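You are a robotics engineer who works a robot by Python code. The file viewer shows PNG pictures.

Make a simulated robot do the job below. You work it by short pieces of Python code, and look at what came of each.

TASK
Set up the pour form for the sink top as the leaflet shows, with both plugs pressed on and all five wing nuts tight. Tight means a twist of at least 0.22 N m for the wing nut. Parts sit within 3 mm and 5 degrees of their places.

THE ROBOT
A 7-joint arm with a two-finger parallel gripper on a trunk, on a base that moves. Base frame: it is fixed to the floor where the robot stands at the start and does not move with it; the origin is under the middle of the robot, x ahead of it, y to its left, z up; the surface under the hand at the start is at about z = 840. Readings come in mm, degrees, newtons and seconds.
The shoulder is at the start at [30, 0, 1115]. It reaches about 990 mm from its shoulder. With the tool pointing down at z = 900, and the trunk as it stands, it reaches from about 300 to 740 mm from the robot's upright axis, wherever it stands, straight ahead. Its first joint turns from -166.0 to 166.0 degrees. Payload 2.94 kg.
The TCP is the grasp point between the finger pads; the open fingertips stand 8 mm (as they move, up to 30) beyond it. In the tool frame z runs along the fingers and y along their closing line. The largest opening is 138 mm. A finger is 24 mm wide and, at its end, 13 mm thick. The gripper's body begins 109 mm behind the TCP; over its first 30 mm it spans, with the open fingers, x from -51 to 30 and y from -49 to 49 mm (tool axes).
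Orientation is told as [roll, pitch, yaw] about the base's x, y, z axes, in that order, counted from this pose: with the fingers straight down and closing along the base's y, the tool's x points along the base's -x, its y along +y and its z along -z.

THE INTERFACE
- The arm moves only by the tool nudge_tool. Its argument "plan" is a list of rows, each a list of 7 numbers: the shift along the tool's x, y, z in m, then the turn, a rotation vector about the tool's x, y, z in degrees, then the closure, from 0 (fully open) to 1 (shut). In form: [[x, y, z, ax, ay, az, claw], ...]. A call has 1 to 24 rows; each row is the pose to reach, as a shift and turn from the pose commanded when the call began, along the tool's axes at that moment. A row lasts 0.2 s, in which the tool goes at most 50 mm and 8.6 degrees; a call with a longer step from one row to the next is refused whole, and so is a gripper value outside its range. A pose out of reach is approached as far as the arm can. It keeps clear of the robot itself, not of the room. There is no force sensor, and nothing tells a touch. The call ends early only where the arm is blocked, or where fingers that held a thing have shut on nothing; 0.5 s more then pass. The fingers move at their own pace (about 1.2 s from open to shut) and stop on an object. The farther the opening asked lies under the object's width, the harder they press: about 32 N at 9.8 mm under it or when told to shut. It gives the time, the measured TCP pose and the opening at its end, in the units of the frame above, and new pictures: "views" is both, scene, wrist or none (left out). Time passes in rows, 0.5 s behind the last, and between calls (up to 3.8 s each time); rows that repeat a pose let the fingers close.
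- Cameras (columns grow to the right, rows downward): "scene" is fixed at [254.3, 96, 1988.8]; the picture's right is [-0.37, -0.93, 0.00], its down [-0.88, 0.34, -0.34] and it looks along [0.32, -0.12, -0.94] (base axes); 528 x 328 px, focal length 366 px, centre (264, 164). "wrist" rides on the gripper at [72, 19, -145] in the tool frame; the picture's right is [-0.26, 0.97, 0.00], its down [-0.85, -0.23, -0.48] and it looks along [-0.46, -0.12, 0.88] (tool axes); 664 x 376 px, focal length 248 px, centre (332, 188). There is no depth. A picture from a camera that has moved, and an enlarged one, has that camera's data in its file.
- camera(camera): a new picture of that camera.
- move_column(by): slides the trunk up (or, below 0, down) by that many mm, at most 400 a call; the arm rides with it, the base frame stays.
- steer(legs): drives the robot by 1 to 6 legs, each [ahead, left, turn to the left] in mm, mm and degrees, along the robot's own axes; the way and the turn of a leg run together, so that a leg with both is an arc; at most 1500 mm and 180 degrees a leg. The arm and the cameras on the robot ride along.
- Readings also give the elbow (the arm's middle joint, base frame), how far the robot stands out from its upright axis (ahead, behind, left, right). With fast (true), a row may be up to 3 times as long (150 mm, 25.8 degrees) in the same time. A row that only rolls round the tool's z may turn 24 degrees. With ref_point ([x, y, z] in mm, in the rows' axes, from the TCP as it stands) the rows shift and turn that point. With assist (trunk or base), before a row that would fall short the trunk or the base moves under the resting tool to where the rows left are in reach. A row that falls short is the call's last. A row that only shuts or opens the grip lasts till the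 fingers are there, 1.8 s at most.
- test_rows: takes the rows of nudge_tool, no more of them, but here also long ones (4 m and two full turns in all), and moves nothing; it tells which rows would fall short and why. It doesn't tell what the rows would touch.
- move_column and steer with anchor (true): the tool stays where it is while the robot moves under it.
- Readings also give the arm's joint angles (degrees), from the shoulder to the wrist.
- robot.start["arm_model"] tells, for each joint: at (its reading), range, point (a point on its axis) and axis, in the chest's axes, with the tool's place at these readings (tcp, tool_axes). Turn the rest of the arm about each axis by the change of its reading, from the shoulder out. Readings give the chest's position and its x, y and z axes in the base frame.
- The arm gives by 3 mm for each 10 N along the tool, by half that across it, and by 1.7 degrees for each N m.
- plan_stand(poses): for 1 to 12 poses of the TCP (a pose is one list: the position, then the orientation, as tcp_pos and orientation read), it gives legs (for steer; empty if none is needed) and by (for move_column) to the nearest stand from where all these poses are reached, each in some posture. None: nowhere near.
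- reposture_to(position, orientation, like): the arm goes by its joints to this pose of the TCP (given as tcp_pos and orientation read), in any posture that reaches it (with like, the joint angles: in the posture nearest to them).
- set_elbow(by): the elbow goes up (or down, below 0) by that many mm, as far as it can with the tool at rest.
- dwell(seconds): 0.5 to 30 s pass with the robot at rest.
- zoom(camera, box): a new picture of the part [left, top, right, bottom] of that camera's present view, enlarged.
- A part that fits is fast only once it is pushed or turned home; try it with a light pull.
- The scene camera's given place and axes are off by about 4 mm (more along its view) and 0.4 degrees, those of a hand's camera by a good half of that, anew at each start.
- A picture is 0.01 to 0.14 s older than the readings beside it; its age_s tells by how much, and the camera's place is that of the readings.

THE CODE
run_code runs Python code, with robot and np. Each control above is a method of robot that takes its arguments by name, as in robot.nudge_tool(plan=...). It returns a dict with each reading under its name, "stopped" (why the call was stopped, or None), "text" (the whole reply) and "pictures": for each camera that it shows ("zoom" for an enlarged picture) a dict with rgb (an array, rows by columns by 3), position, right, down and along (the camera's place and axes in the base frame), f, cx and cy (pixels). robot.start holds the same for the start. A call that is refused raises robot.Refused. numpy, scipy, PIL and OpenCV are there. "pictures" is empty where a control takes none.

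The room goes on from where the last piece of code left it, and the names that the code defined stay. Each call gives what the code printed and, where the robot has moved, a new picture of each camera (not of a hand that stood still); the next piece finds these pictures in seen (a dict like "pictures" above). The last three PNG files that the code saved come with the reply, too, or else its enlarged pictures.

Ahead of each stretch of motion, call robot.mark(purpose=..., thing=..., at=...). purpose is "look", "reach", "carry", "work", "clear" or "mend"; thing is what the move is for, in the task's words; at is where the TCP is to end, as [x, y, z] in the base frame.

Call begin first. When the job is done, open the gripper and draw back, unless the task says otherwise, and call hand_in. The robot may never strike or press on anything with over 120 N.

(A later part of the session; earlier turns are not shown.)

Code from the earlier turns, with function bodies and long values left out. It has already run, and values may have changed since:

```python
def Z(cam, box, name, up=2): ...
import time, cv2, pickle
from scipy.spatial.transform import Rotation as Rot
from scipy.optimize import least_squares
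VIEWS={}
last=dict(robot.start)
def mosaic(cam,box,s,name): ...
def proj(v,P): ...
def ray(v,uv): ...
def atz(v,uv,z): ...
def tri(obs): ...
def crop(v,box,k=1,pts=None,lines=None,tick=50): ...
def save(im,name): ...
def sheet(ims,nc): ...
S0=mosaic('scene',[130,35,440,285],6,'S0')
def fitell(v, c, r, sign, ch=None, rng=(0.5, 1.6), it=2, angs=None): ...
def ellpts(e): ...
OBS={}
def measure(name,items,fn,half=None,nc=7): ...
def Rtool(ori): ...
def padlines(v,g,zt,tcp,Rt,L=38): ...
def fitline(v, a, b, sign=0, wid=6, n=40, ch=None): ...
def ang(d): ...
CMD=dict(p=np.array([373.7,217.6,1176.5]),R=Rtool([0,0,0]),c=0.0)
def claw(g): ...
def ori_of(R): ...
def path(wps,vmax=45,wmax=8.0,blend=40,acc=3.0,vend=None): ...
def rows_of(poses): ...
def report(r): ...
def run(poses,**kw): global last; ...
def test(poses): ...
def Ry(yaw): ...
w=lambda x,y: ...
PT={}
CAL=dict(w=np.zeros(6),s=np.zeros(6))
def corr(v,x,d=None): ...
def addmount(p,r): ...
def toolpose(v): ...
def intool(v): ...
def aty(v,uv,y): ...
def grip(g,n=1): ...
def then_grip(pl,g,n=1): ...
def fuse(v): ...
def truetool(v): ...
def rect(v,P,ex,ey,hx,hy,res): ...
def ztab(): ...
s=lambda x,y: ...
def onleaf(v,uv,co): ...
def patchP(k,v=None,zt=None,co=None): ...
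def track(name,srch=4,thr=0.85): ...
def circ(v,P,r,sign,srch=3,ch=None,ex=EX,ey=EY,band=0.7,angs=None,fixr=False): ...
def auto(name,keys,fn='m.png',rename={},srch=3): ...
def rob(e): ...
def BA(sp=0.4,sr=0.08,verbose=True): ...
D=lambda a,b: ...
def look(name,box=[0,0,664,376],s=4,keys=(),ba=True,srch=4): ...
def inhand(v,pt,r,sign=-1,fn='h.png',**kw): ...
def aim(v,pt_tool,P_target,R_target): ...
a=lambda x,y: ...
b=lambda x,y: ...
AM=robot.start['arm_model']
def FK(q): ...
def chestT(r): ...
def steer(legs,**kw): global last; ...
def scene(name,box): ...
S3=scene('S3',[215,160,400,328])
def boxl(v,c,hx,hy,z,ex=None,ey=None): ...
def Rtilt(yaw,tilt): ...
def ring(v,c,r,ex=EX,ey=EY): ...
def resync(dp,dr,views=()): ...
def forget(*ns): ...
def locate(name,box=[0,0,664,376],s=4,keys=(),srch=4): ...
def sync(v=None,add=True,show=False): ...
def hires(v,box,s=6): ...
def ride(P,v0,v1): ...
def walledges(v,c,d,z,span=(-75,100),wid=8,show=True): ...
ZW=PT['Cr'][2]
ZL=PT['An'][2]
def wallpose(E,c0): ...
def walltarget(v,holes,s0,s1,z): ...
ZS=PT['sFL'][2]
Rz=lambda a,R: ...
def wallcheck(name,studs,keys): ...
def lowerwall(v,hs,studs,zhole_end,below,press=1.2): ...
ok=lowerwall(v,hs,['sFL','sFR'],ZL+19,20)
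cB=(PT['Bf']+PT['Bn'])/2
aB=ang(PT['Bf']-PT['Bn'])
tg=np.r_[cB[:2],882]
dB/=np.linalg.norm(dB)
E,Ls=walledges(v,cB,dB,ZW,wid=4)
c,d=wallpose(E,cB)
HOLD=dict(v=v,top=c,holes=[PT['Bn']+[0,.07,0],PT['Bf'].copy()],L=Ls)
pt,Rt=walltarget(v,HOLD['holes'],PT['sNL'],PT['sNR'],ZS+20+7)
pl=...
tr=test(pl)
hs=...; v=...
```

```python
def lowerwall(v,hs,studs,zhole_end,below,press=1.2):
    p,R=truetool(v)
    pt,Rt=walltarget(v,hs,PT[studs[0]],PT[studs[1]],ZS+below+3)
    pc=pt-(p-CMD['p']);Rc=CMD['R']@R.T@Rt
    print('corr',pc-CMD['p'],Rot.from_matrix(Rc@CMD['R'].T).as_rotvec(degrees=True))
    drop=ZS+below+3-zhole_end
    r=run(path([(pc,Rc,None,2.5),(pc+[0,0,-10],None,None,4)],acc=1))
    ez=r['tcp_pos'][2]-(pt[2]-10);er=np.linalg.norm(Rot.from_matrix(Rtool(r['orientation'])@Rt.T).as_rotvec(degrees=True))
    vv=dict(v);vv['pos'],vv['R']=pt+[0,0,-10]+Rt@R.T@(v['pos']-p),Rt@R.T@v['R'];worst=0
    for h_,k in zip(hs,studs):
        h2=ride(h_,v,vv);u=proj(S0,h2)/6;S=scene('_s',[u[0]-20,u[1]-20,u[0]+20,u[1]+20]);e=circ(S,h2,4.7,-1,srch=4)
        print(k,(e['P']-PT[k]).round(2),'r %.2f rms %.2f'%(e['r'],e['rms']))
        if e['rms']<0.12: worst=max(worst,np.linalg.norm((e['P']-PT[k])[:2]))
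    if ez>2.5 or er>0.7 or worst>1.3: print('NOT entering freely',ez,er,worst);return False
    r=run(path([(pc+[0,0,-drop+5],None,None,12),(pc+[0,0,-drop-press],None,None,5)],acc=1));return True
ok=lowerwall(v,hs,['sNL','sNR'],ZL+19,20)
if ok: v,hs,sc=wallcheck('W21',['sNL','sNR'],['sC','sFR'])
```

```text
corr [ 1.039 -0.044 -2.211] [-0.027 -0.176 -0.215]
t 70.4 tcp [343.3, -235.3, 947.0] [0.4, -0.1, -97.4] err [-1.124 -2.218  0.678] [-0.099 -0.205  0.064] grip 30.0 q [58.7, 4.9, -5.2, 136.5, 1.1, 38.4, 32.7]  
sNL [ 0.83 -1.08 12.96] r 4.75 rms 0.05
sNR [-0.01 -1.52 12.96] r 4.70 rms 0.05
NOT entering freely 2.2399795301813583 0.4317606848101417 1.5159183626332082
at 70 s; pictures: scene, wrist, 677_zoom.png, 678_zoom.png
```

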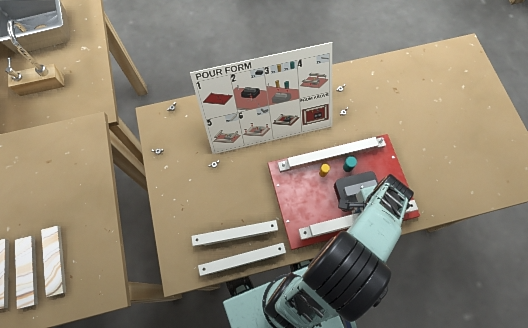

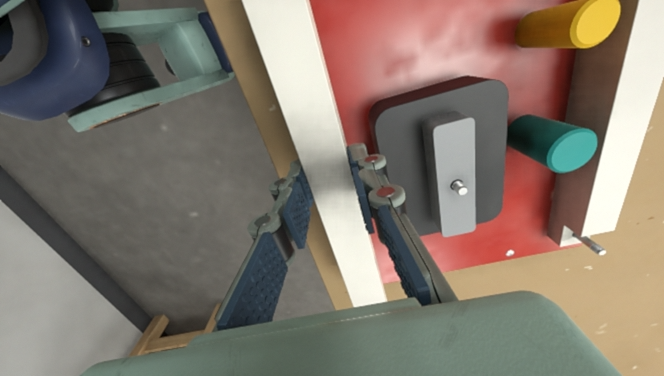

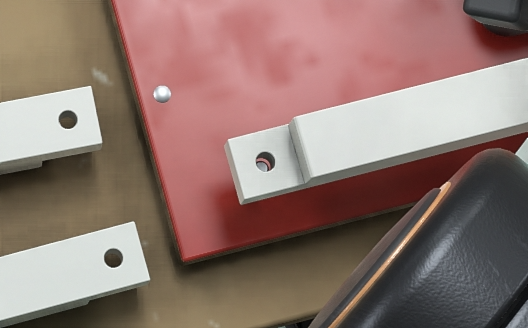

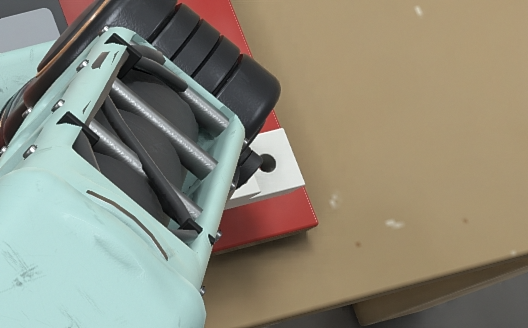

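```python
v,hs,sc=wallcheck('W21',['sNL','sNR'],['sC','sFR'])
```

```text
W21 patches: table 6 leaflet 0
W21 patches: table 6 leaflet 0
used ['sC', 'sFR'] res [0.09 0.08] med 0.1 d [ 0.163  0.416 -0.251  0.044  0.018 -0.048]
tool [ 343.552 -234.087  946.166] [  0.312  -0.064 -97.436] minus cmd [-0.872 -1.006 -0.155] [-0.052 -0.123  0.029]
sync [-0.061 -0.092 -0.058  0.005 -0.007  0.003]
edge shift px [ 0.02 -0.86] 0.09 0.64
edge shift px [ 0.62 -0.8 ] 0.12 0.82
sNL hand says [ 0.72 -1.19 14.29] scene says [ 0.76 -0.84 14.29] r 4.73 rms 0.05
sNR hand says [-0.33 -0.96 14.44] scene says [-0.08 -0.8  14.44] r 4.72 rms 0.05
at 70 s; pictures: m.png, a.png
```

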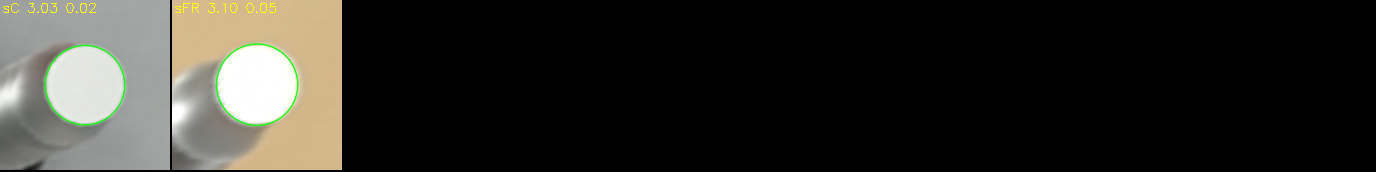

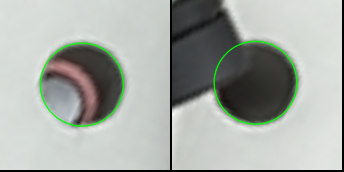

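```python
pt,Rt=walltarget(v,hs,PT['sNL'],PT['sNR'],ZL+19);print(pt,ori_of(Rt))
pc=pt+[0.5,0.5,0]
r=run(path([(pc+[0,0,30],Rt,None,10),(pc+[0,0,5],Rt,None,12),(pc+[0,0,-1.2],None,None,5)],acc=1))
v,hs,sc=wallcheck('W22',['sNL','sNR'],['sC','sFR'])
print('box corner',atz(S3,(1340,1812),975),atz(S3,(2080,1960),975),last['chest position'])
for k in ('n1','n2','n3','n4','n5'): print(k,PT[k])
```

```text
[ 343.477 -233.035  902.535] [  0.     -0.038 -97.249]
t 71.9 tcp [343.1, -233.5, 902.5] [-0.2, -0.1, -97.3] err [-0.877 -0.965  1.165] [-0.036  0.206 -0.051] grip 30.0 q [64.0, 11.7, 0.6, 138.4, -0.6, 30.0, 34.5]  
W22 patches: table 4 leaflet 0
W22 patches: table 4 leaflet 0
used ['sC', 'sFR'] res [0.31 0.11] med 0.09 d [ 1.058 -0.412  0.22   0.015 -0.008 -0.063]
tool [ 343.061 -233.3    902.495] [ -0.171  -0.089 -97.436] minus cmd [-0.916 -0.764  1.159] [-0.028  0.176 -0.187]
sync [-0.071 -0.052  0.125 -0.002  0.009 -0.001]
edge shift px [-0.08 -0.71] 0.1 0.65
edge shift px [ 0.8  -0.74] 0.11 0.88
sNL hand says [  0.04  -0.39 -29.45] scene says [  0.05  -0.07 -29.45] r 4.98 rms 0.10
sNR hand says [ -1.01  -0.16 -29.16] scene says [ -0.53   0.14 -29.16] r 5.01 rms 0.05
box corner [273.358 207.625 975.   ] [102.617 -65.473 975.   ] [175.9, 44.4, 1115.4]
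n1 [688.564 107.111 852.201]
n2 [801.437 266.871 852.128]
n3 [941.791 175.718 852.175]
n4 [ 706.043 -374.44   852.198]
n5 [ 794.997 -404.43   852.175]
at 72 s; pictures: scene, wrist, m.png, a.png
```

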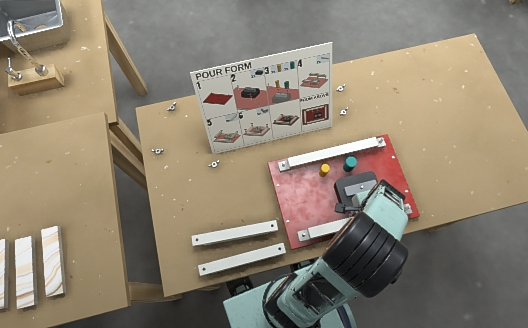

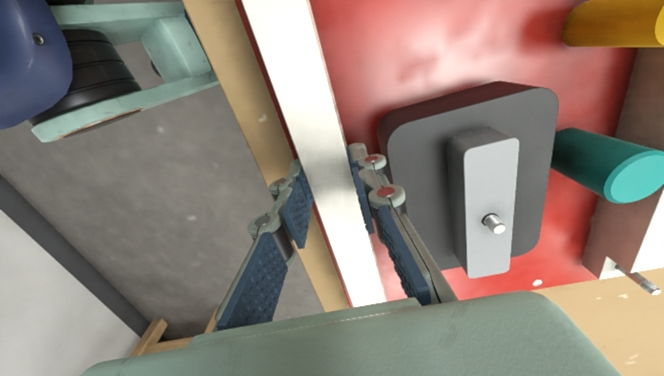

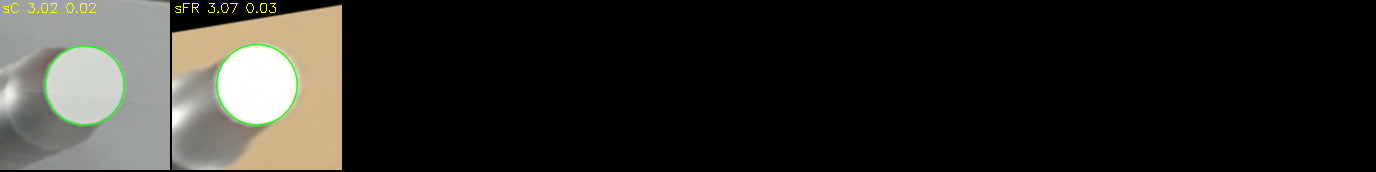

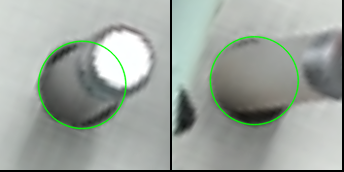

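```python
robot.mark(purpose='clear',thing='second long wall',at=list(CMD['p']+[0,0,70]))
r=run(grip(48))
cC=(PT['Cl']+PT['Cr'])/2;aC=ang(PT['Cr']-PT['Cl']);tg=np.r_[cC[:2],882];print(tg,aC)
robot.mark(purpose='reach',thing='first short wall',at=list(tg))
pl=path([(CMD['p']+[0,0,75],None,None,34),([455,-80,1000],None,None),([485,112,990],Ry(aC),56)],acc=2.0)
tr=test(pl)
if 'every row' in tr['text']:
    r=run(pl);r=steer([[-76,-329,0]],anchor=True);print(r['text'])
```

```text
t 72.7 tcp [343.0, -233.9, 901.2] [-0.2, 0.0, -97.4] err [-0.906 -1.312 -0.26 ] [ 0.066  0.184 -0.15 ] grip 47.9 q [64.0, 11.8, 0.5, 138.5, -0.5, 29.8, 34.4]  
[446.962 120.028 882.   ] -100.82772876995037
13 rows; every row is in reach
t 76.6 tcp [484.3, 110.4, 991.9] [0.0, -0.4, -100.7] err [-0.7 -1.6  1.9] [-0.393  0.075  0.128] grip 54.0 q [79.5, -37.8, 74.8, 137.3, 41.8, 61.8, 69.3]  
t 83.8 tcp [483.2, 109.5, 991.0] [-0.1, -0.2, -100.7] err [-1.8 -2.5  1. ] [-0.178  0.136  0.128] grip 54.0 q [86.9, -57.1, 102.0, 89.7, 56.3, 80.2, 110.7]  
[98.5, -285.7, -0.2] [98.7, -287.5, 1114.8] [[1.0, -0.0007, 0.0001], [0.0007, 1.0, -0.0001], [-0.0001, 0.0001, 1.0]] [438.0, 283.0, 488.0, 283.0]
t: 83.8
tcp_pos: [483.2, 109.5, 991.0]
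orientation: [-0.1, -0.2, -100.7]
grip_width: 54.0
joint angles: [86.9, -57.1, 102.0, 89.7, 56.3, 80.2, 110.7]
elbow: [147.3, 20.5, 1303.9]
trunk travel left (down, up): [-335.0, 119.0]
robot x, y, heading: [98.5, -285.7, -0.2]
stands out: [438.0, 283.0, 488.0, 283.0]
chest position: [98.7, -287.5, 1114.8]
chest axes: [[1.0, -0.0007, 0.0001], [0.0007, 1.0, -0.0001], [-0.0001, 0.0001, 1.0]]
at 84 s; pictures: scene, wrist
```

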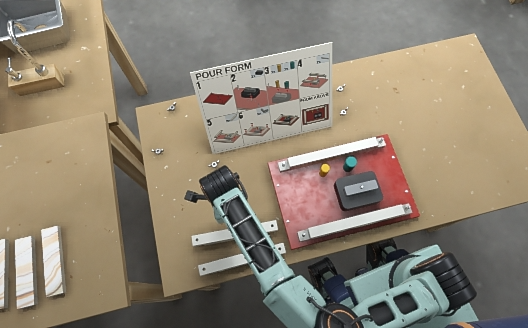

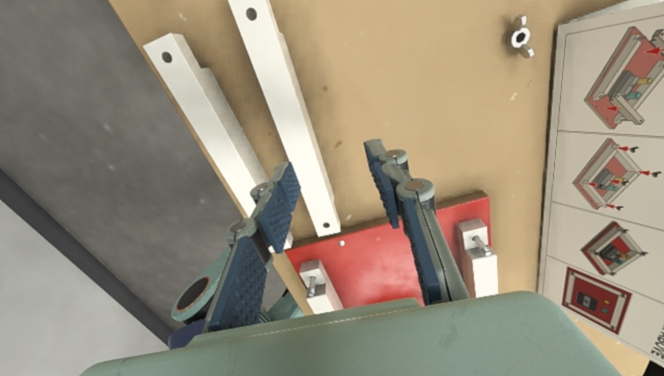

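```python
v=locate('W23',keys=['Cl','Dl','Cr','n1','sFL','sNL'])
SEG=[];SYNCR=0.1;sync(v)
cD=(PT['Dl']+PT['Dr'])/2;aD=ang(PT['Dr']-PT['Dl'])
def T(ps):
    r=robot.test_rows(plan=rows_of([(np.array(p,float),R,0.5) for p,R in ps]));print(r['text']);return r
T([([447,120,940],Ry(aC)),([447,120,882],Ry(aC)),([447,120,965],Ry(aC)),([478,-84,965],Ry(-7)),([478,-84,900],Ry(-7)),([478,-84,965],Ry(-7)),([367,126,950],Ry(aD)),([367,126,882],Ry(aD)),([367,126,990],Ry(aD)),([437,-411,990],Ry(-7)),([437,-411,900],Ry(-7)),([437,-411,965],Ry(-7)),([795,-404,930],Ry(10)),([795,-404,872],Ry(10)),([550,-426,960],Ry(10)),([706,-374,872],Ry(10)),([364,-70,960],Ry(10))])
```

```text
W23 patches: table 5 leaflet 13
W23 patches: table 5 leaflet 15
used ['Cl', 'Dl', 'Cr', 'n1', 'sFL', 'sNL'] res [0.21 0.12 0.03 0.15 0.03 0.1 ] med 0.2 d [ 0.064 -0.392 -0.592  0.03  -0.003  0.009]
tool [483.158 108.945 990.29 ] [  -0.037   -0.15  -100.701] minus cmd [-1.842 -3.055  0.29 ] [-0.141  0.064  0.127]
sync [-1.842 -3.055  0.29  -0.019  0.009  0.018]
would fall short: row 10, 11, 12, 13, 14, 17 (row 10: the arm would meet the robot's body; short by 467.0 mm and 77.0 degrees; another posture of the arm reaches the last pose; with assist the robot looks for a place from which the rows are in reach)
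at 84 s; pictures: scene, wrist, m.png
```

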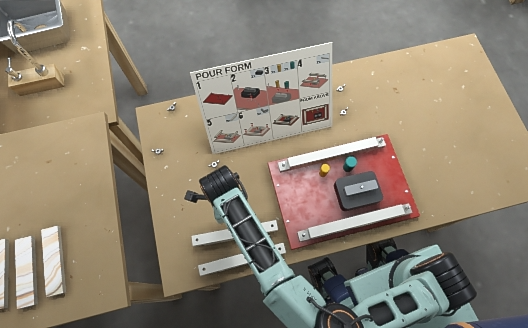

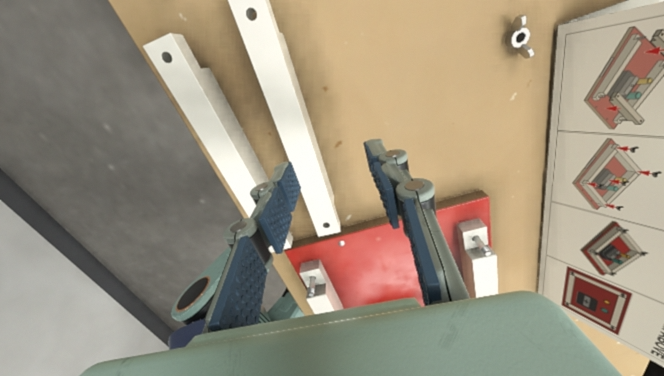

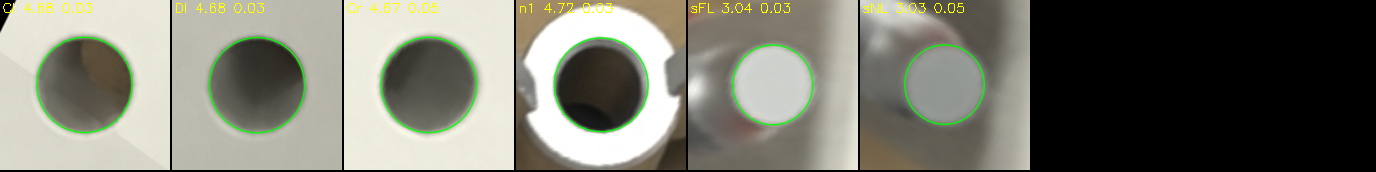

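```python
def IK(p,R,q0,w=0.02):
    cp,cR=chestT(last);lo,hi=np.array(AM['range']).T
    def res(q):
        pp,RR,_=FK(q);return np.r_[cp+cR@pp-p,5*Rot.from_matrix(cR@RR@R.T).as_rotvec(degrees=True),w*(q-q0)]
    return least_squares(res,np.clip(q0,lo+1,hi-1),bounds=(lo,hi)).x
q0=np.array(last['joint angles']);qt=IK(np.array([447,120,985.]),Ry(aC),np.array([-50,25,0,95,0,60,150.]));print(qt)
for t in np.linspace(0,1,9):
    p,R,pts=FK(q0+(qt-q0)*t);print((p+last['chest position']).round(),ori_of(R).round(),(pts[3]+last['chest position']).round())
qt2=IK(np.array([447,120,985.]),Ry(aC),np.array([-20,30,30,95,15,60,135.]));print(qt2)
for t in np.linspace(0,1,9):
    p,R,pts=FK(q0+(qt2-q0)*t);print((p+last['chest position']).round(),ori_of(R).round(),(pts[3]+last['chest position']).round())
```

```text
[-51.942  28.645   0.149  93.513  -0.074  57.837 152.897]
[483. 107. 991.] [  -0.   -0. -101.] [ 146.   20. 1304.]
[ 444.  143. 1125.] [ 10.   8. -96.] [  70.  -32. 1364.]
[ 408.  140. 1235.] [ 16.  18. -93.] [  30. -106. 1412.]
[ 398.  114. 1303.] [ 16.  27. -93.] [  33. -183. 1448.]
[ 416.   89. 1318.] [ 10.  31. -97.] [  72. -242. 1469.]
[ 446.   84. 1280.] [   2.   31. -102.] [ 134. -266. 1476.]
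[ 466.   97. 1198.] [  -4.   24. -105.] [ 197. -251. 1468.]
[ 464.  115. 1092.] [  -4.   13. -105.] [ 242. -200. 1447.]
[447. 120. 985.] [  -0.    0. -101.] [ 254. -128. 1414.]
[-38.97   29.636  17.669  93.515 -10.135  58.421 160.578]
[483. 107. 991.] [  -0.   -0. -101.] [ 146.   20. 1304.]
[ 446.  137. 1113.] [  9.   7. -97.] [  77.  -30. 1363.]
[ 414.  134. 1213.] [ 14.  15. -95.] [  41. -100. 1411.]
[ 405.  111. 1277.] [ 15.  22. -95.] [  42. -174. 1447.]
[ 419.   87. 1294.] [ 10.  26. -98.] [  78. -233. 1469.]
[ 445.   80. 1264.] [   4.   26. -103.] [ 137. -262. 1476.]
[ 465.   90. 1193.] [  -1.   21. -105.] [ 202. -256. 1468.]
[ 466.  109. 1094.] [  -2.   11. -104.] [ 255. -216. 1446.]
[447. 120. 985.] [  -0.    0. -101.] [ 283. -150. 1412.]
at 84 s; pictures: none, as the robot has not moved
```

```python
tg=np.r_[cC[:2],882]
robot.mark(purpose='reach',thing='first short wall',at=list(tg))
pl=path([(tg+[0,0,50],Ry(aC),56,35),(tg,None,None,20)],acc=2.0)
r=run(then_grip(pl,0));print(r['elbow'])
v=locate('W24',keys=['n1','Dr','sFL']);sync(v)
def holdshort(v,kl,kr):
    global HOLD
    c0=(PT[kl]+PT[kr])/2;d0=(PT[kr]-PT[kl])*[1,1,0];d0/=np.linalg.norm(d0)
    E,Ls=walledges(v,c0,d0,ZW,wid=6);c,d=wallpose(E,c0);print('edges say',c-115*d-PT[kl],c+115*d-PT[kr])
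    e=circ(v,PT[kr],4.7,-1);print('wrist',kr,e['P']-PT[kr],e['r'],e['rms'])
    for k in (kl,kr):
        u=proj(S0,PT[k])/6;S=scene('_s',[u[0]-20,u[1]-20,u[0]+20,u[1]+20]);e=circ(S,PT[k],4.7,-1);print('scene',k,e['P']-PT[k],e['r'],e['rms'])
    HOLD=dict(v=v,top=c,holes=[c-115*d,c+115*d],L=Ls)
holdshort(v,'Cl','Cr')
```

```text
t 86.9 tcp [446.7, 119.9, 882.1] [-0.1, -0.2, -100.7] err [-0.262 -0.128  0.1  ] [-0.178  0.136  0.128] grip 30.0 q [83.2, -63.8, 109.0, 97.8, 64.8, 69.6, 108.8]  
[121.3, 39.7, 1259.5]
W24 patches: table 2 leaflet 0
W24 patches: table 1 leaflet 0
used ['n1', 'Dr'] res [0.33 0.25] med 0.33 d [ 0.094 -2.67  -2.799 -0.097  0.203 -0.203]
tool [445.744 117.253 879.544] [  -0.246   -0.363 -100.863] minus cmd [-1.218 -2.775 -2.456] [-0.31   0.31  -0.036]
sync [-0.656 -1.473 -1.221 -0.084  0.048  0.02 ]
edge 1 [15.8  14.07] rms 3.71 keep 1.00
edge -1 [-14.79 -15.23] rms 0.12 keep 0.88
edges say [ 0.746 -0.129  0.012] [-0.66   0.112  0.   ]
wrist Cr [-0.401  1.106  0.   ] 4.662193782530616 0.029153219449388763
scene Cl [0.35  0.794 0.   ] 4.667361111111111 0.026920564335392565
scene Cr [0.367 0.762 0.   ] 4.660763888888889 0.0329925097010254
at 87 s; pictures: scene, wrist, m.png
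```

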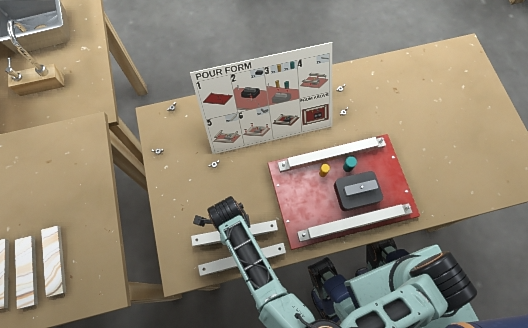

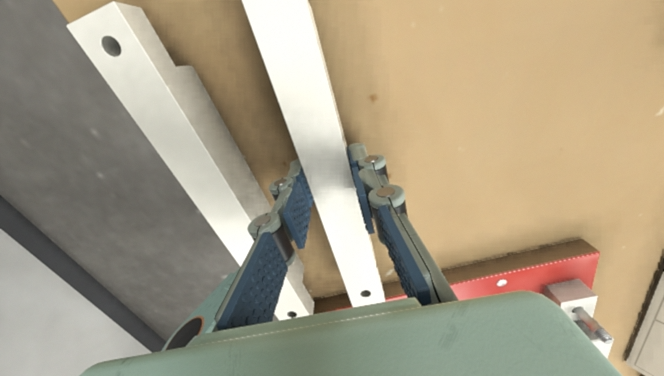

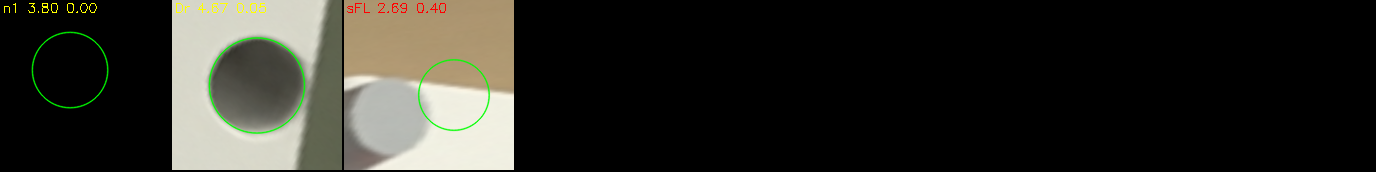

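```python
RAD=dict(s=3.04,b=4.7,A=4.7,B=4.7,C=4.7,D=4.7,n=4.73,pY=2.87,pT=4.4)
def auto(name,keys,fn='m.png',rename={},srch=3):
    v=VIEWS[name];ims=[]
    for k in keys:
        u=proj(v,PT[k]).astype(int)
        if not(5<u[0]<v['rgb'].shape[1]-5 and 5<u[1]<v['rgb'].shape[0]-5) or v['rgb'][u[1]-4:u[1]+4,u[0]-4:u[0]+4].sum()==0: continue
        r0=RAD.get(k,RAD.get(k[0]));best=None
        for sg,ch in ([(1,None),(-1,None),(1,(-1,0,1))] if k[0] in 'spd' else [(-1,None)]):
            try: e=circ(v,PT[k],r0,sg,srch=srch,band=0.6,ch=ch)
            except Exception: continue
            e['ok']=0<e['rms']<max(0.35*e['pxmm'],0.08) and e['frac']>0.6 and abs(e['r']-r0)<0.16
            if best is None or (e['ok'] and not best['ok']): best=e
        if best is None: continue
        e=best;im=e.pop('im')
        cv2.putText(im,'%s %.2f %.2f'%(k,e['r'],e['rms']),(2,12),0,0.45,(255,255,0) if e['ok'] else (255,0,0),1);ims.append(im)
        if e['ok']: OBS.setdefault(name,{})[rename.get(k,k)]=e
    if fn and ims: save(sheet(ims,8),fn)
    return ims
SEG.pop();SYNCR=1e-4;
x=np.array([0.656,1.473,1.221]);G=Rot.from_rotvec([0.084,-0.048,-0.02],degrees=True).as_matrix();c0=CMD['p'].copy()
for s_ in SEG: s_[0],s_[1]=c0+x+G@(s_[0]-c0),G@s_[1]
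CMD['p'],CMD['R']=c0+x,G@CMD['R'];SYNCR=0.06
PT['Cl']=PT['Cl']+[0.35,0.79,0];PT['Cr']=PT['Cr']+[0.37,0.76,0]
v=locate('W24',keys=['Dl','Dr','Cr','sFL']);sync(v)
E,Ls=walledges(v,(PT['Cl']+PT['Cr'])/2,(PT['Cr']-PT['Cl'])/230,ZW,wid=4)
HOLD=dict(v=v,top=(PT['Cl']+PT['Cr'])/2,holes=[PT['Cl'].copy(),PT['Cr'].copy()],L=Ls)
```

```text
W24 patches: table 2 leaflet 0
W24 patches: table 2 leaflet 0
used ['Dl', 'Dr', 'Cr'] res [0.1  0.22 0.25] med 0.22 d [ 0.633 -0.486  0.077  0.05  -0.038 -0.043]
tool [447.083 119.714 882.102] [  -0.036   -0.174 -100.705] minus cmd [ 0.121 -0.314  0.102] [-0.164  0.069  0.123]
sync [ 0.054 -0.176  0.051 -0.016  0.006  0.012]
edge 1 [14.79 14.8 ] rms 0.16 keep 0.59
edge -1 [-15.03 -14.86] rms 0.12 keep 0.87
at 87 s; pictures: m.png
```

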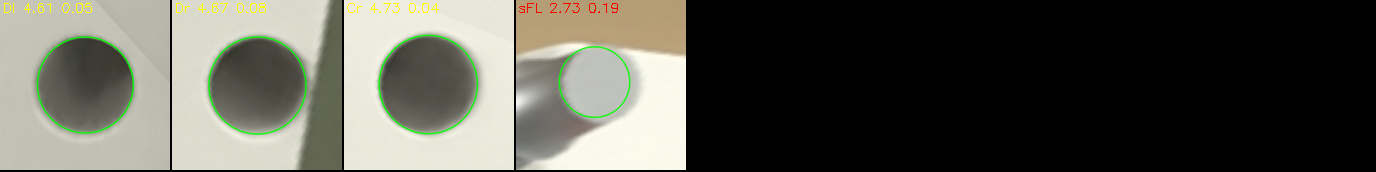

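```python
pt,Rt=walltarget(v,HOLD['holes'],PT['sNL'],PT['sFL'],ZS+20+12);print(pt,ori_of(Rt))
robot.mark(purpose='carry',thing='first short wall',at=[pt[0],pt[1],901])
pl=path([(CMD['p']+[0,0,62],None,None,30),([455,80,972],Rz(20,CMD['R']),None),(np.r_[pt[:2],970],Rt,None),(pt,None,None,14)],acc=2.0,wmax=8.3)
tr=test(pl)
if 'every row' in tr['text']:
    r=run(pl);print(r['elbow']);v,hs,sc=wallcheck('W25',['sNL','sFL'],['sC','sFR','n1'])
```

```text
[479.401 -84.397 942.353] [-0.    -0.171 -7.138]
18 rows; every row is in reach
t 90.8 tcp [480.3, -84.2, 945.5] [-0.1, -0.1, -7.1] err [0.899 0.197 3.147] [-0.09   0.083  0.037] grip 30.0 q [96.7, -33.6, 114.4, 119.5, 39.3, 52.3, 2.3]  
[185.5, -82.5, 1406.6]
W25 patches: table 14 leaflet 0
W25 patches: table 14 leaflet 0
used ['sC', 'sFR'] res [0.04 0.1 ] med 0.09 d [ 0.336  0.09  -1.265  0.011 -0.048  0.051]
tool [480.553 -83.41  942.834] [-0.068 -0.255 -7.069] minus cmd [1.152 0.987 0.481] [-0.078 -0.075  0.069]
sync [ 0.445  0.335  0.211 -0.022  0.001  0.026]
edge shift px [ 2.36 -0.08] 0.47 0.77
edge shift px [-0.07  0.31] 0.32 0.78
sNL hand says [ 1.14  0.85 32.27] scene says [ 1.04  0.73 32.27] r 4.72 rms 0.04
sFL hand says [ 1.16  1.12 32.65] scene says [ 1.05  1.01 32.65] r 4.73 rms 0.05
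at 91 s; pictures: scene, wrist, m.png, a.png
```

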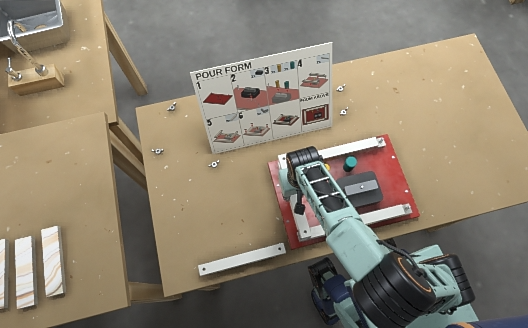

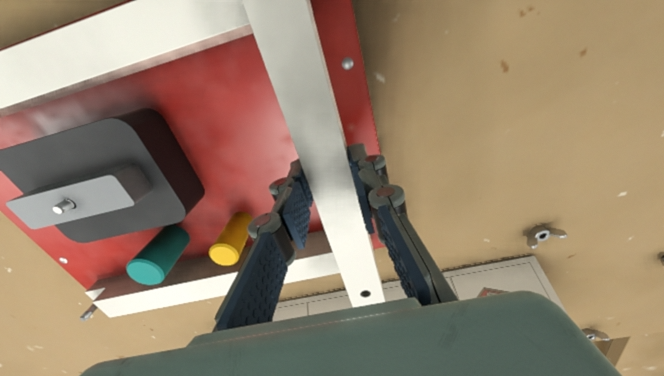

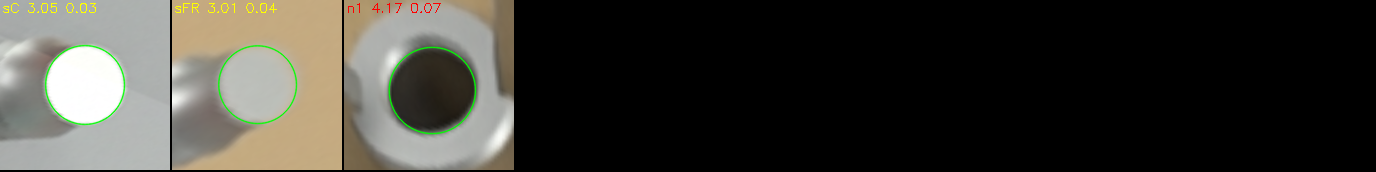

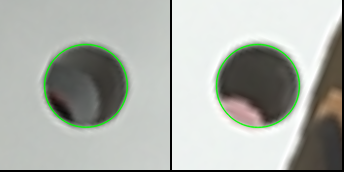

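```python
def lowerwall(v,hs,studs,zhole_end,below,press=1.5):
    p,R=truetool(v)
    pt,Rt=walltarget(v,hs,PT[studs[0]],PT[studs[1]],ZS+below+3)
    pc=pt-0.7*(p-CMD['p']);Rc=Rot.from_rotvec(0.5*Rot.from_matrix(CMD['R']@R.T).as_rotvec()).as_matrix()@Rt
    print('corr',pc-CMD['p'],Rot.from_matrix(Rc@CMD['R'].T).as_rotvec(degrees=True))
    drop=ZS+below+3-zhole_end
    r=run(path([(pc,Rc,None,4.5),(pc+[0,0,-11],None,None,4)],acc=1))
    ez=r['tcp_pos'][2]-(pt[2]-11);er=np.linalg.norm(Rot.from_matrix(Rtool(r['orientation'])@Rt.T).as_rotvec(degrees=True))
    vv=dict(v);vv['pos'],vv['R']=pt+[0,0,-11]+Rt@R.T@(v['pos']-p),Rt@R.T@v['R'];worst=0;ims=[]
    for h_,k in zip(hs,studs):
        h2=ride(h_,v,vv);u=proj(S0,h2)/6;S=scene('_s',[u[0]-20,u[1]-20,u[0]+20,u[1]+20]);e=circ(S,h2,4.7,-1,srch=4);ims.append(e['im'])
        print(k,(e['P']-PT[k]).round(2),'r %.2f rms %.2f'%(e['r'],e['rms']))
        if e['rms']<0.12: worst=max(worst,np.linalg.norm((e['P']-PT[k])[:2]))
    save(sheet(ims,2),'b.png')
    if ez>4 or er>0.7 or worst>1.7: print('NOT entering freely',ez,er,worst);return False
    r=run(path([(pc+[0,0,-drop-press],None,None,6)],acc=1));return True
ok=lowerwall(v,hs,['sNL','sFL'],ZW+19,20)
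if ok: v,hs,sc=wallcheck('W26',['sNL','sFL'],['sC','sFR','sFL'])
```

```text
corr [-0.94  -0.791 -9.4  ] [ 0.05   0.037 -0.048]
t 92.3 tcp [480.8, -84.8, 923.3] [0.0, -0.2, -7.2] err [1.893 0.053 1.136] [-0.032 -0.067 -0.041] grip 30.0 q [98.9, -35.4, 117.0, 120.4, 42.1, 50.1, 0.3]  
sNL [ 0.98  0.42 11.96] r 4.72 rms 0.04
sFL [ 1.13  0.43 12.  ] r 4.70 rms 0.07
t 93.5 tcp [477.9, -86.3, 900.6] [0.1, -0.1, -7.1] err [-1.007 -1.447  1.181] [0.08  0.02  0.059] grip 30.0 q [101.1, -37.4, 120.0, 121.3, 45.2, 47.7, -2.2]  
W26 patches: table 7 leaflet 0
W26 patches: table 7 leaflet 0
used ['sFR'] res [0.06] med 0.09 d [ 0.413  0.001  0.109 -0.032 -0.028 -0.028]
tool [479.221 -84.474 900.998] [-0.041 -0.169 -7.102] minus cmd [0.314 0.379 1.579] [-0.069 -0.031  0.056]
sync [ 0.123  0.082  0.449 -0.031 -0.002  0.025]
edge shift px [0.84 1.04] 1.13 0.87
edge shift px [0.13 0.53] 0.13 0.82
sNL hand says [-0.18 -0.15 -9.39] scene says [ 0.04 -0.4  -9.39] r 5.07 rms 0.08
sFL hand says [-0.18 -0.01 -9.36] scene says [-0.08 -0.13 -9.36] r 4.97 rms 0.05
at 94 s; pictures: scene, wrist, b.png, m.png, a.png
```

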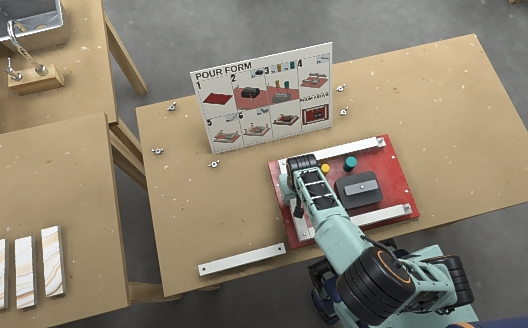

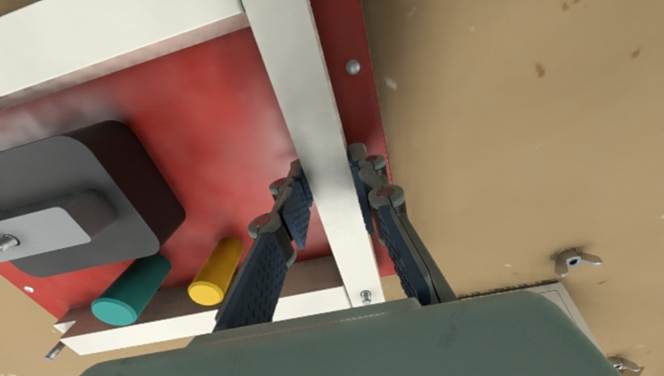

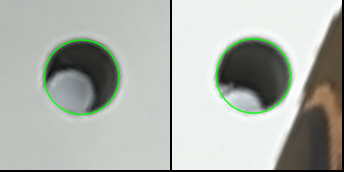

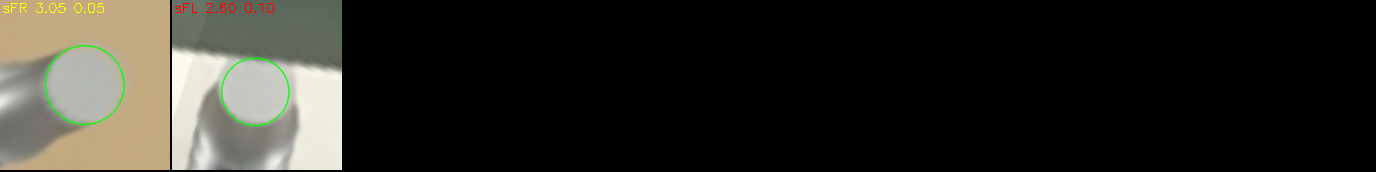

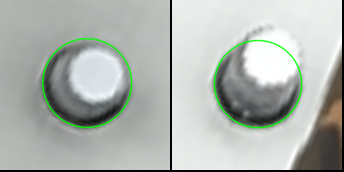

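```python
robot.mark(purpose='clear',thing='first short wall',at=[470,-70,1000])
r=run(grip(56)+[(p,R,claw(56)) for p,R,c in path([(CMD['p']+[0,0,60],None,None,34),([465,-70,1005],None,None,34)],acc=1.5)])
aD=ang(PT['Dl']-PT['Dr']);q0=np.array(last['joint angles'])
for tgt in ([367,126,965.],[400,60,990.]):
  for seed in ([-60,22,0,105,0,55,-23.],[-30,25,30,105,-10,55,-15.]):
    qt=IK(np.array(tgt),Ry(aD),np.array(seed));print(qt)
    for t in np.linspace(0,1,7):
        p,R,pts=FK(q0+(qt-q0)*t);print('  ',(p+last['chest position']).round(),ori_of(R).round(),(pts[3]+last['chest position']).round())
```

```text
t 95.5 tcp [464.6, -71.0, 1004.7] [0.0, -0.1, -7.2] err [-0.4 -1.  -0.3] [ 0.011  0.034 -0.067] grip 56.4 q [85.6, -27.9, 104.6, 116.6, 31.5, 59.7, 10.9]  
[-59.999  24.615   0.061 103.709  -0.029  51.678 -23.175]
   [ 465.  -71. 1006.] [-0. -0. -7.] [ 148. -109. 1428.]
   [ 456.  -20. 1085.] [ 6. -9.  9.] [ 103. -168. 1455.]
   [ 442.   14. 1132.] [ 10. -14.  24.] [ 105. -229. 1470.]
   [ 432.   43. 1136.] [ 12. -16.  37.] [ 145. -263. 1475.]
   [ 419.   75. 1099.] [ 11. -13.  51.] [ 196. -253. 1468.]
   [ 395.  105. 1034.] [ 7. -8. 66.] [ 228. -203. 1452.]
   [367. 126. 965.] [ 0.  0. 83.] [ 219. -130. 1427.]
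[-37.132  27.243  29.052 103.712 -16.119  53.167 -10.001]
   [ 465.  -71. 1006.] [-0. -0. -7.] [ 148. -109. 1428.]
   [ 454.  -27. 1074.] [ 4. -7.  9.] [ 111. -167. 1455.]
   [ 440.    4. 1116.] [  6. -12.  24.] [ 114. -225. 1470.]
   [ 431.   32. 1124.] [  7. -13.  38.] [ 152. -263. 1474.]
   [ 420.   64. 1096.] [  6. -12.  52.] [ 206. -264. 1467.]
   [ 399.   98. 1039.] [ 4. -7. 67.] [ 252. -226. 1448.]
   [367. 126. 965.] [ 0.  0. 83.] [ 271. -158. 1420.]
[-53.783  17.605  -2.079 109.724   0.792  52.688 -31.927]
   [ 465.  -71. 1006.] [-0. -0. -7.] [ 148. -109. 1428.]
   [ 457.  -33. 1078.] [ 5. -8.  9.] [ 102. -162. 1452.]
   [ 445.   -9. 1122.] [  8. -14.  24.] [  97. -220. 1468.]
   [ 437.    9. 1128.] [  9. -15.  38.] [ 125. -258. 1475.]
   [ 429.   29. 1099.] [  8. -13.  52.] [ 170. -263. 1473.]
   [ 416.   48. 1046.] [ 5. -8. 67.] [ 206. -231. 1463.]
   [400.  60. 990.] [ 0.  0. 83.] [ 213. -173. 1447.]
[-26.975  19.759  29.793 109.727 -12.046  53.573 -20.732]
   [ 465.  -71. 1006.] [-0. -0. -7.] [ 148. -109. 1428.]
   [ 455.  -39. 1066.] [ 3. -7.  9.] [ 111. -159. 1452.]
   [ 444.  -17. 1103.] [  4. -11.  24.] [ 108. -213. 1468.]
   [ 436.    0. 1112.] [  4. -12.  38.] [ 133. -253. 1474.]
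   [ 429.   20. 1093.] [  4. -11.  52.] [ 177. -267. 1472.]
   [ 418.   41. 1049.] [ 2. -7. 67.] [ 223. -250. 1461.]
   [400.  60. 990.] [ 0.  0. 83.] [ 254. -204. 1443.]
at 96 s; pictures: scene, wrist
```

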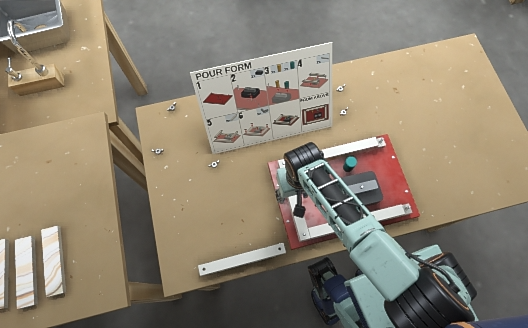

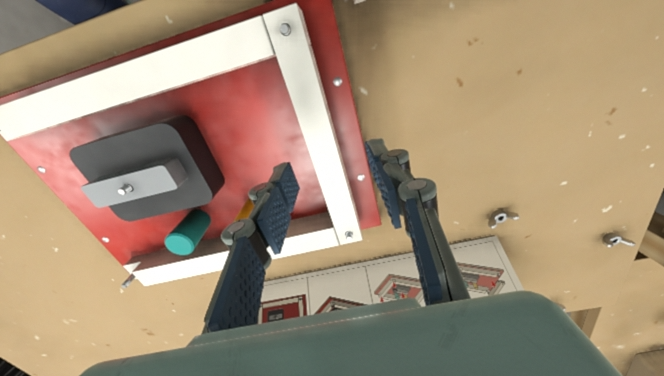

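```python
tg=np.r_[cD[:2],882]
robot.mark(purpose='reach',thing='second short wall',at=list(tg))
qt=IK(np.r_[cD[:2],965],Ry(aD),np.array([-48,24,14,105,-5,53,-18.]))
r=robot.reposture_to(position=[float(cD[0]),float(cD[1]),965.],orientation=[0,0,float(aD)],like=[float(x) for x in qt]);last=r
CMD.update(p=np.r_[cD[:2],965.],R=Ry(aD));report(r);SEG=[];print(r['chest position'])
v=locate('W27',keys=['Dl','Dr','n1']);sync(v)
```

```text
t 101.2 tcp [367.4, 125.5, 965.0] [-0.1, 0.0, 83.1] err [ 0.508 -0.461  0.   ] [-0.012 -0.099 -0.104] grip 56.4 q [-47.6, 25.3, 15.7, 104.0, -8.7, 51.8, -15.9]  
[98.9, -287.3, 1116.0]
W27 patches: table 11 leaflet 0
W27 patches: table 11 leaflet 0
used ['Dl'] res [0.01] med 0.12 d [-0.179 -0.257 -0.145  0.038 -0.038  0.014]
tool [366.378 126.919 964.637] [-0.234 -0.013 83.177] minus cmd [-0.514  0.959 -0.363] [-0.015 -0.234 -0.027]
sync [-0.514  0.959 -0.363 -0.001 -0.013 -0.001]
at 101 s; pictures: scene, wrist, m.png
```

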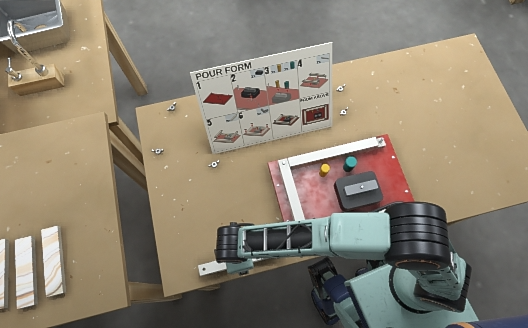

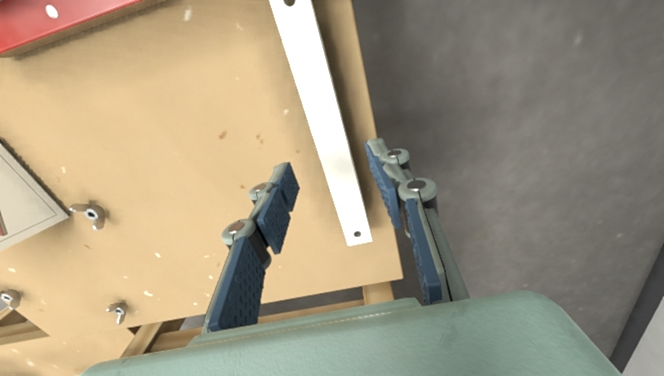

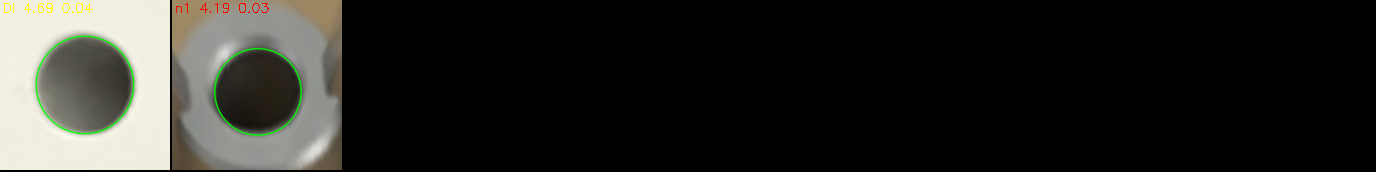

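```python
pl=path([(tg,Ry(aD),None,22)],acc=2.0)
r=run(then_grip(pl,0))
v=locate('W28',keys=['n1']);sync(v)
for k in ('Dl','Dr'):
    u=proj(S0,PT[k])/6;S=scene('_s',[u[0]-20,u[1]-20,u[0]+20,u[1]+20]);e=circ(S,PT[k],4.7,-1);print('scene',k,e['P']-PT[k],e['r'],e['rms'])
e=circ(v,PT['Dl'],4.7,-1);print('wrist',e['P']-PT['Dl'],e['r'],e['rms']);save(e['im'],'a.png')
E,Ls=walledges(v,cD,(PT['Dl']-PT['Dr'])/230,ZW,wid=5);c,d=wallpose(E,cD);print('edges say',c-115*d-PT['Dr'],c+115*d-PT['Dl'])
```

```text
t 103.5 tcp [367.4, 124.5, 882.3] [-0.2, 0.0, 83.0] err [ 0.508 -1.461  0.3  ] [-0.024 -0.199 -0.204] grip 29.9 q [-50.1, 33.2, 12.5, 107.2, -10.8, 40.7, -14.3]  
W28 patches: table 6 leaflet 0
W28 patches: table 6 leaflet 0
used [] res [] med 0.21 d [-0.093  0.074 -0.424 -0.04  -0.013  0.036]
tool [366.517 125.488 882.036] [-0.179  0.001 83.143] minus cmd [-0.374 -0.473  0.036] [-0.023 -0.177 -0.062]
sync [-0.173 -0.239  0.018 -0.004 -0.019 -0.005]
scene Dl [-0.077  0.019  0.   ] 4.674652777777778 0.03768857050434466
scene Dr [1.706 4.205 0.   ] 4.851159923469158 0.18860667322884983
wrist [0.005 0.249 0.   ] 4.729118379711067 0.06816085644065738
edge 1 [14.99 14.9 ] rms 0.12 keep 0.75
edge -1 [-14.75 -14.77] rms 0.08 keep 0.88
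edges say [-0.134  0.006 -0.003] [-0.059  0.017  0.009]
at 104 s; pictures: scene, wrist, m.png, a.png
```

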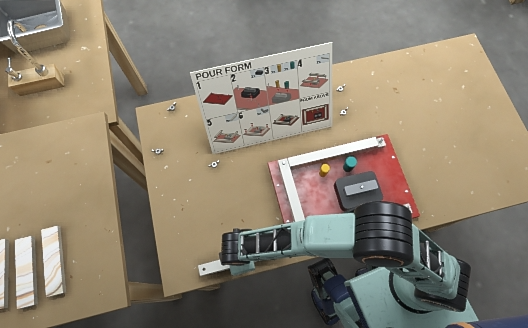

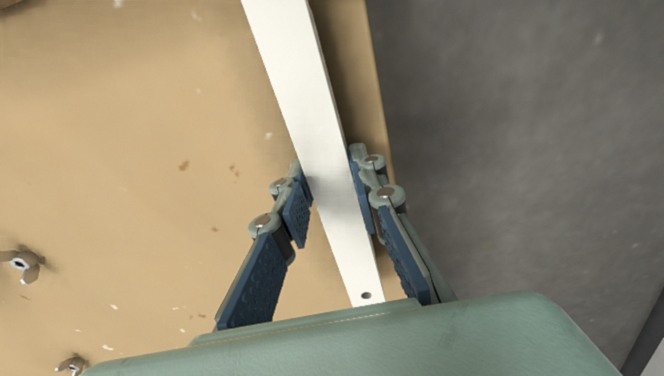

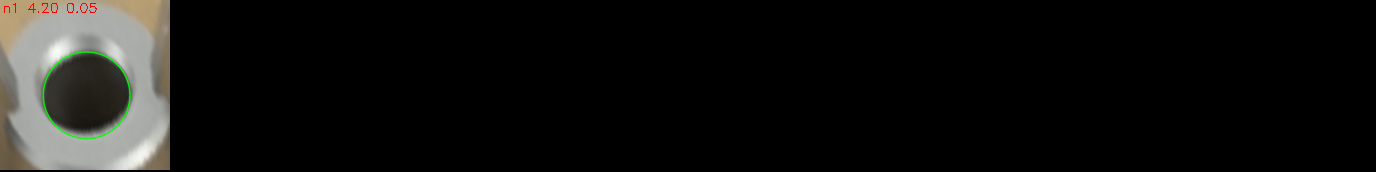

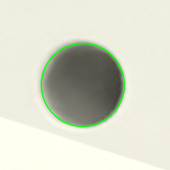

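```python
HOLD=dict(v=v,top=c,holes=[c-114.9*d,c+115.1*d],L=Ls)
pt,Rt=walltarget(v,HOLD['holes'],PT['sNR'],PT['sFR'],ZS+20+12);print(pt,ori_of(Rt))
robot.mark(purpose='carry',thing='second short wall',at=[pt[0],pt[1],901])
pl=path([(CMD['p']+[0,0,82],None,None,32),([410,50,1000],Rz(-14,CMD['R']),None),([470,-170,1002],Rz(-48,CMD['R']),None),(np.r_[pt[:2],1000],Rt,None),(pt,None,None,20)],acc=2.0,wmax=8.3)
tr=test(pl)
if 'every row' in tr['text']:
    r=run(pl);print(r['elbow']);v,hs,sc=wallcheck('W29',['sNR','sFR'],['sC','sFL','n4'])
```

```text
[ 436.043 -411.287  942.282] [-0.     0.002 -7.301]
21 rows; every row is in reach
t 108.2 tcp [436.6, -410.5, 943.8] [0.0, 0.1, -7.3] err [0.557 0.787 1.518] [0.013 0.098 0.001] grip 29.9 q [1.2, 8.9, -21.9, 132.8, 5.1, 39.1, -19.6]  
[218.5, -302.6, 1464.1]
W29 patches: table 3 leaflet 3
W29 patches: table 3 leaflet 3
used ['sC'] res [0.14] med 0.12 d [ 0.008  0.441 -0.415 -0.006  0.035  0.066]
tool [ 436.65  -409.958  942.646] [-0.034  0.121 -7.299] minus cmd [0.608 1.329 0.364] [-0.018  0.122  0.002]
sync [ 0.296  0.458  0.207 -0.012 -0.011  0.015]
edge shift px [-0.1   0.01] 1.0 0.88
edge shift px [ 0.17 -0.06] 0.14 0.78
sNR hand says [ 0.61  1.32 32.56] scene says [ 0.68  1.42 32.56] r 4.66 rms 0.05
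sFR hand says [ 0.6   1.33 32.13] scene says [ 0.77  1.36 32.13] r 4.65 rms 0.04
at 108 s; pictures: scene, wrist, m.png, a.png
```

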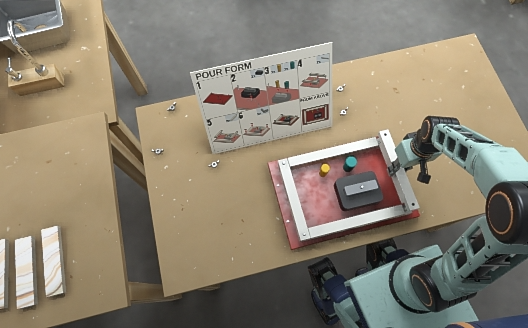

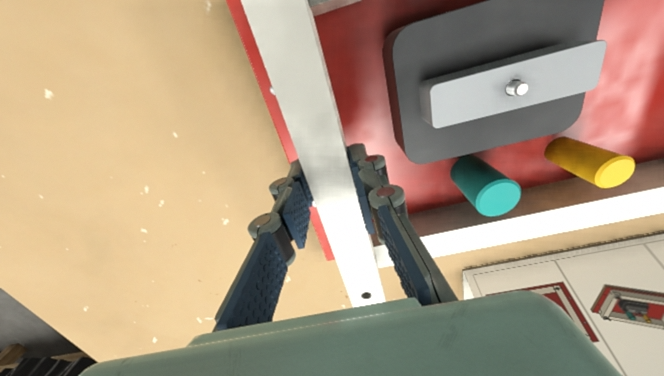

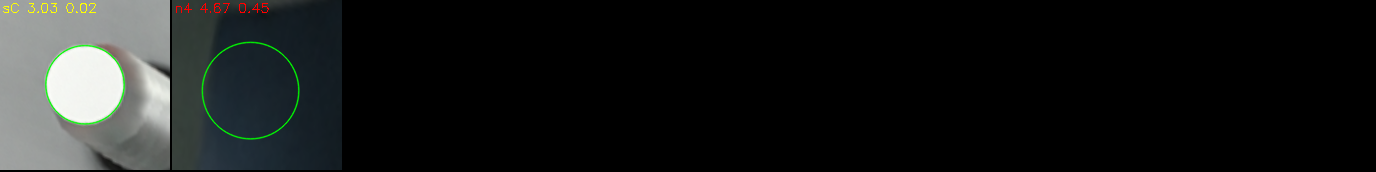

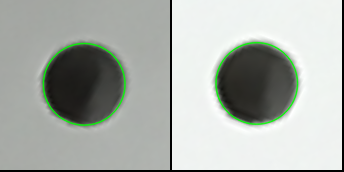

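```python
ok=lowerwall(v,hs,['sNR','sFR'],ZW+19,20)
if ok: v,hs,sc=wallcheck('W30',['sNR','sFR'],['sC','sFR'])
```

```text
corr [-0.514 -1.068 -9.317] [ 0.015 -0.056 -0.009]
t 109.8 tcp [436.7, -412.6, 922.4] [0.0, 0.1, -7.3] err [ 0.875 -0.703  0.228] [ 0.01   0.164 -0.005] grip 29.9 q [2.3, 12.0, -21.3, 133.7, 7.4, 35.4, -21.9]  
sNR [ 0.97 -0.3  11.96] r 4.66 rms 0.06
sFR [ 0.92 -0.13 12.01] r 4.63 rms 0.05
t 111.2 tcp [436.2, -413.7, 901.2] [-0.1, 0.0, -7.3] err [ 0.375 -1.803  1.773] [-0.102  0.078 -0.005] grip 29.9 q [1.2, 15.4, -22.8, 134.5, 11.1, 31.8, -25.5]  
W30 patches: table 4 leaflet 1
W30 patches: table 4 leaflet 1
used ['sC'] res [0.16] med 0.18 d [ 0.8    0.824 -0.066  0.049  0.024  0.015]
tool [ 436.736 -412.356  900.869] [-0.073 -0.    -7.303] minus cmd [ 0.911 -0.46   1.442] [-0.076  0.074 -0.009]
sync [ 0.333 -0.115  0.516 -0.032 -0.009  0.022]
edge shift px [-1.29 -0.68] 0.23 0.75
edge shift px [ 0.04 -0.19] 0.12 0.87
sNR hand says [ 0.7  -1.07 -9.46] scene says [ 0.49 -0.81 -9.46] r 4.96 rms 0.12
sFR hand says [ 0.69 -1.07 -9.4 ] scene says [ 0.5  -0.81 -9.4 ] r 5.03 rms 0.12
at 111 s; pictures: scene, wrist, b.png, m.png, a.png
```

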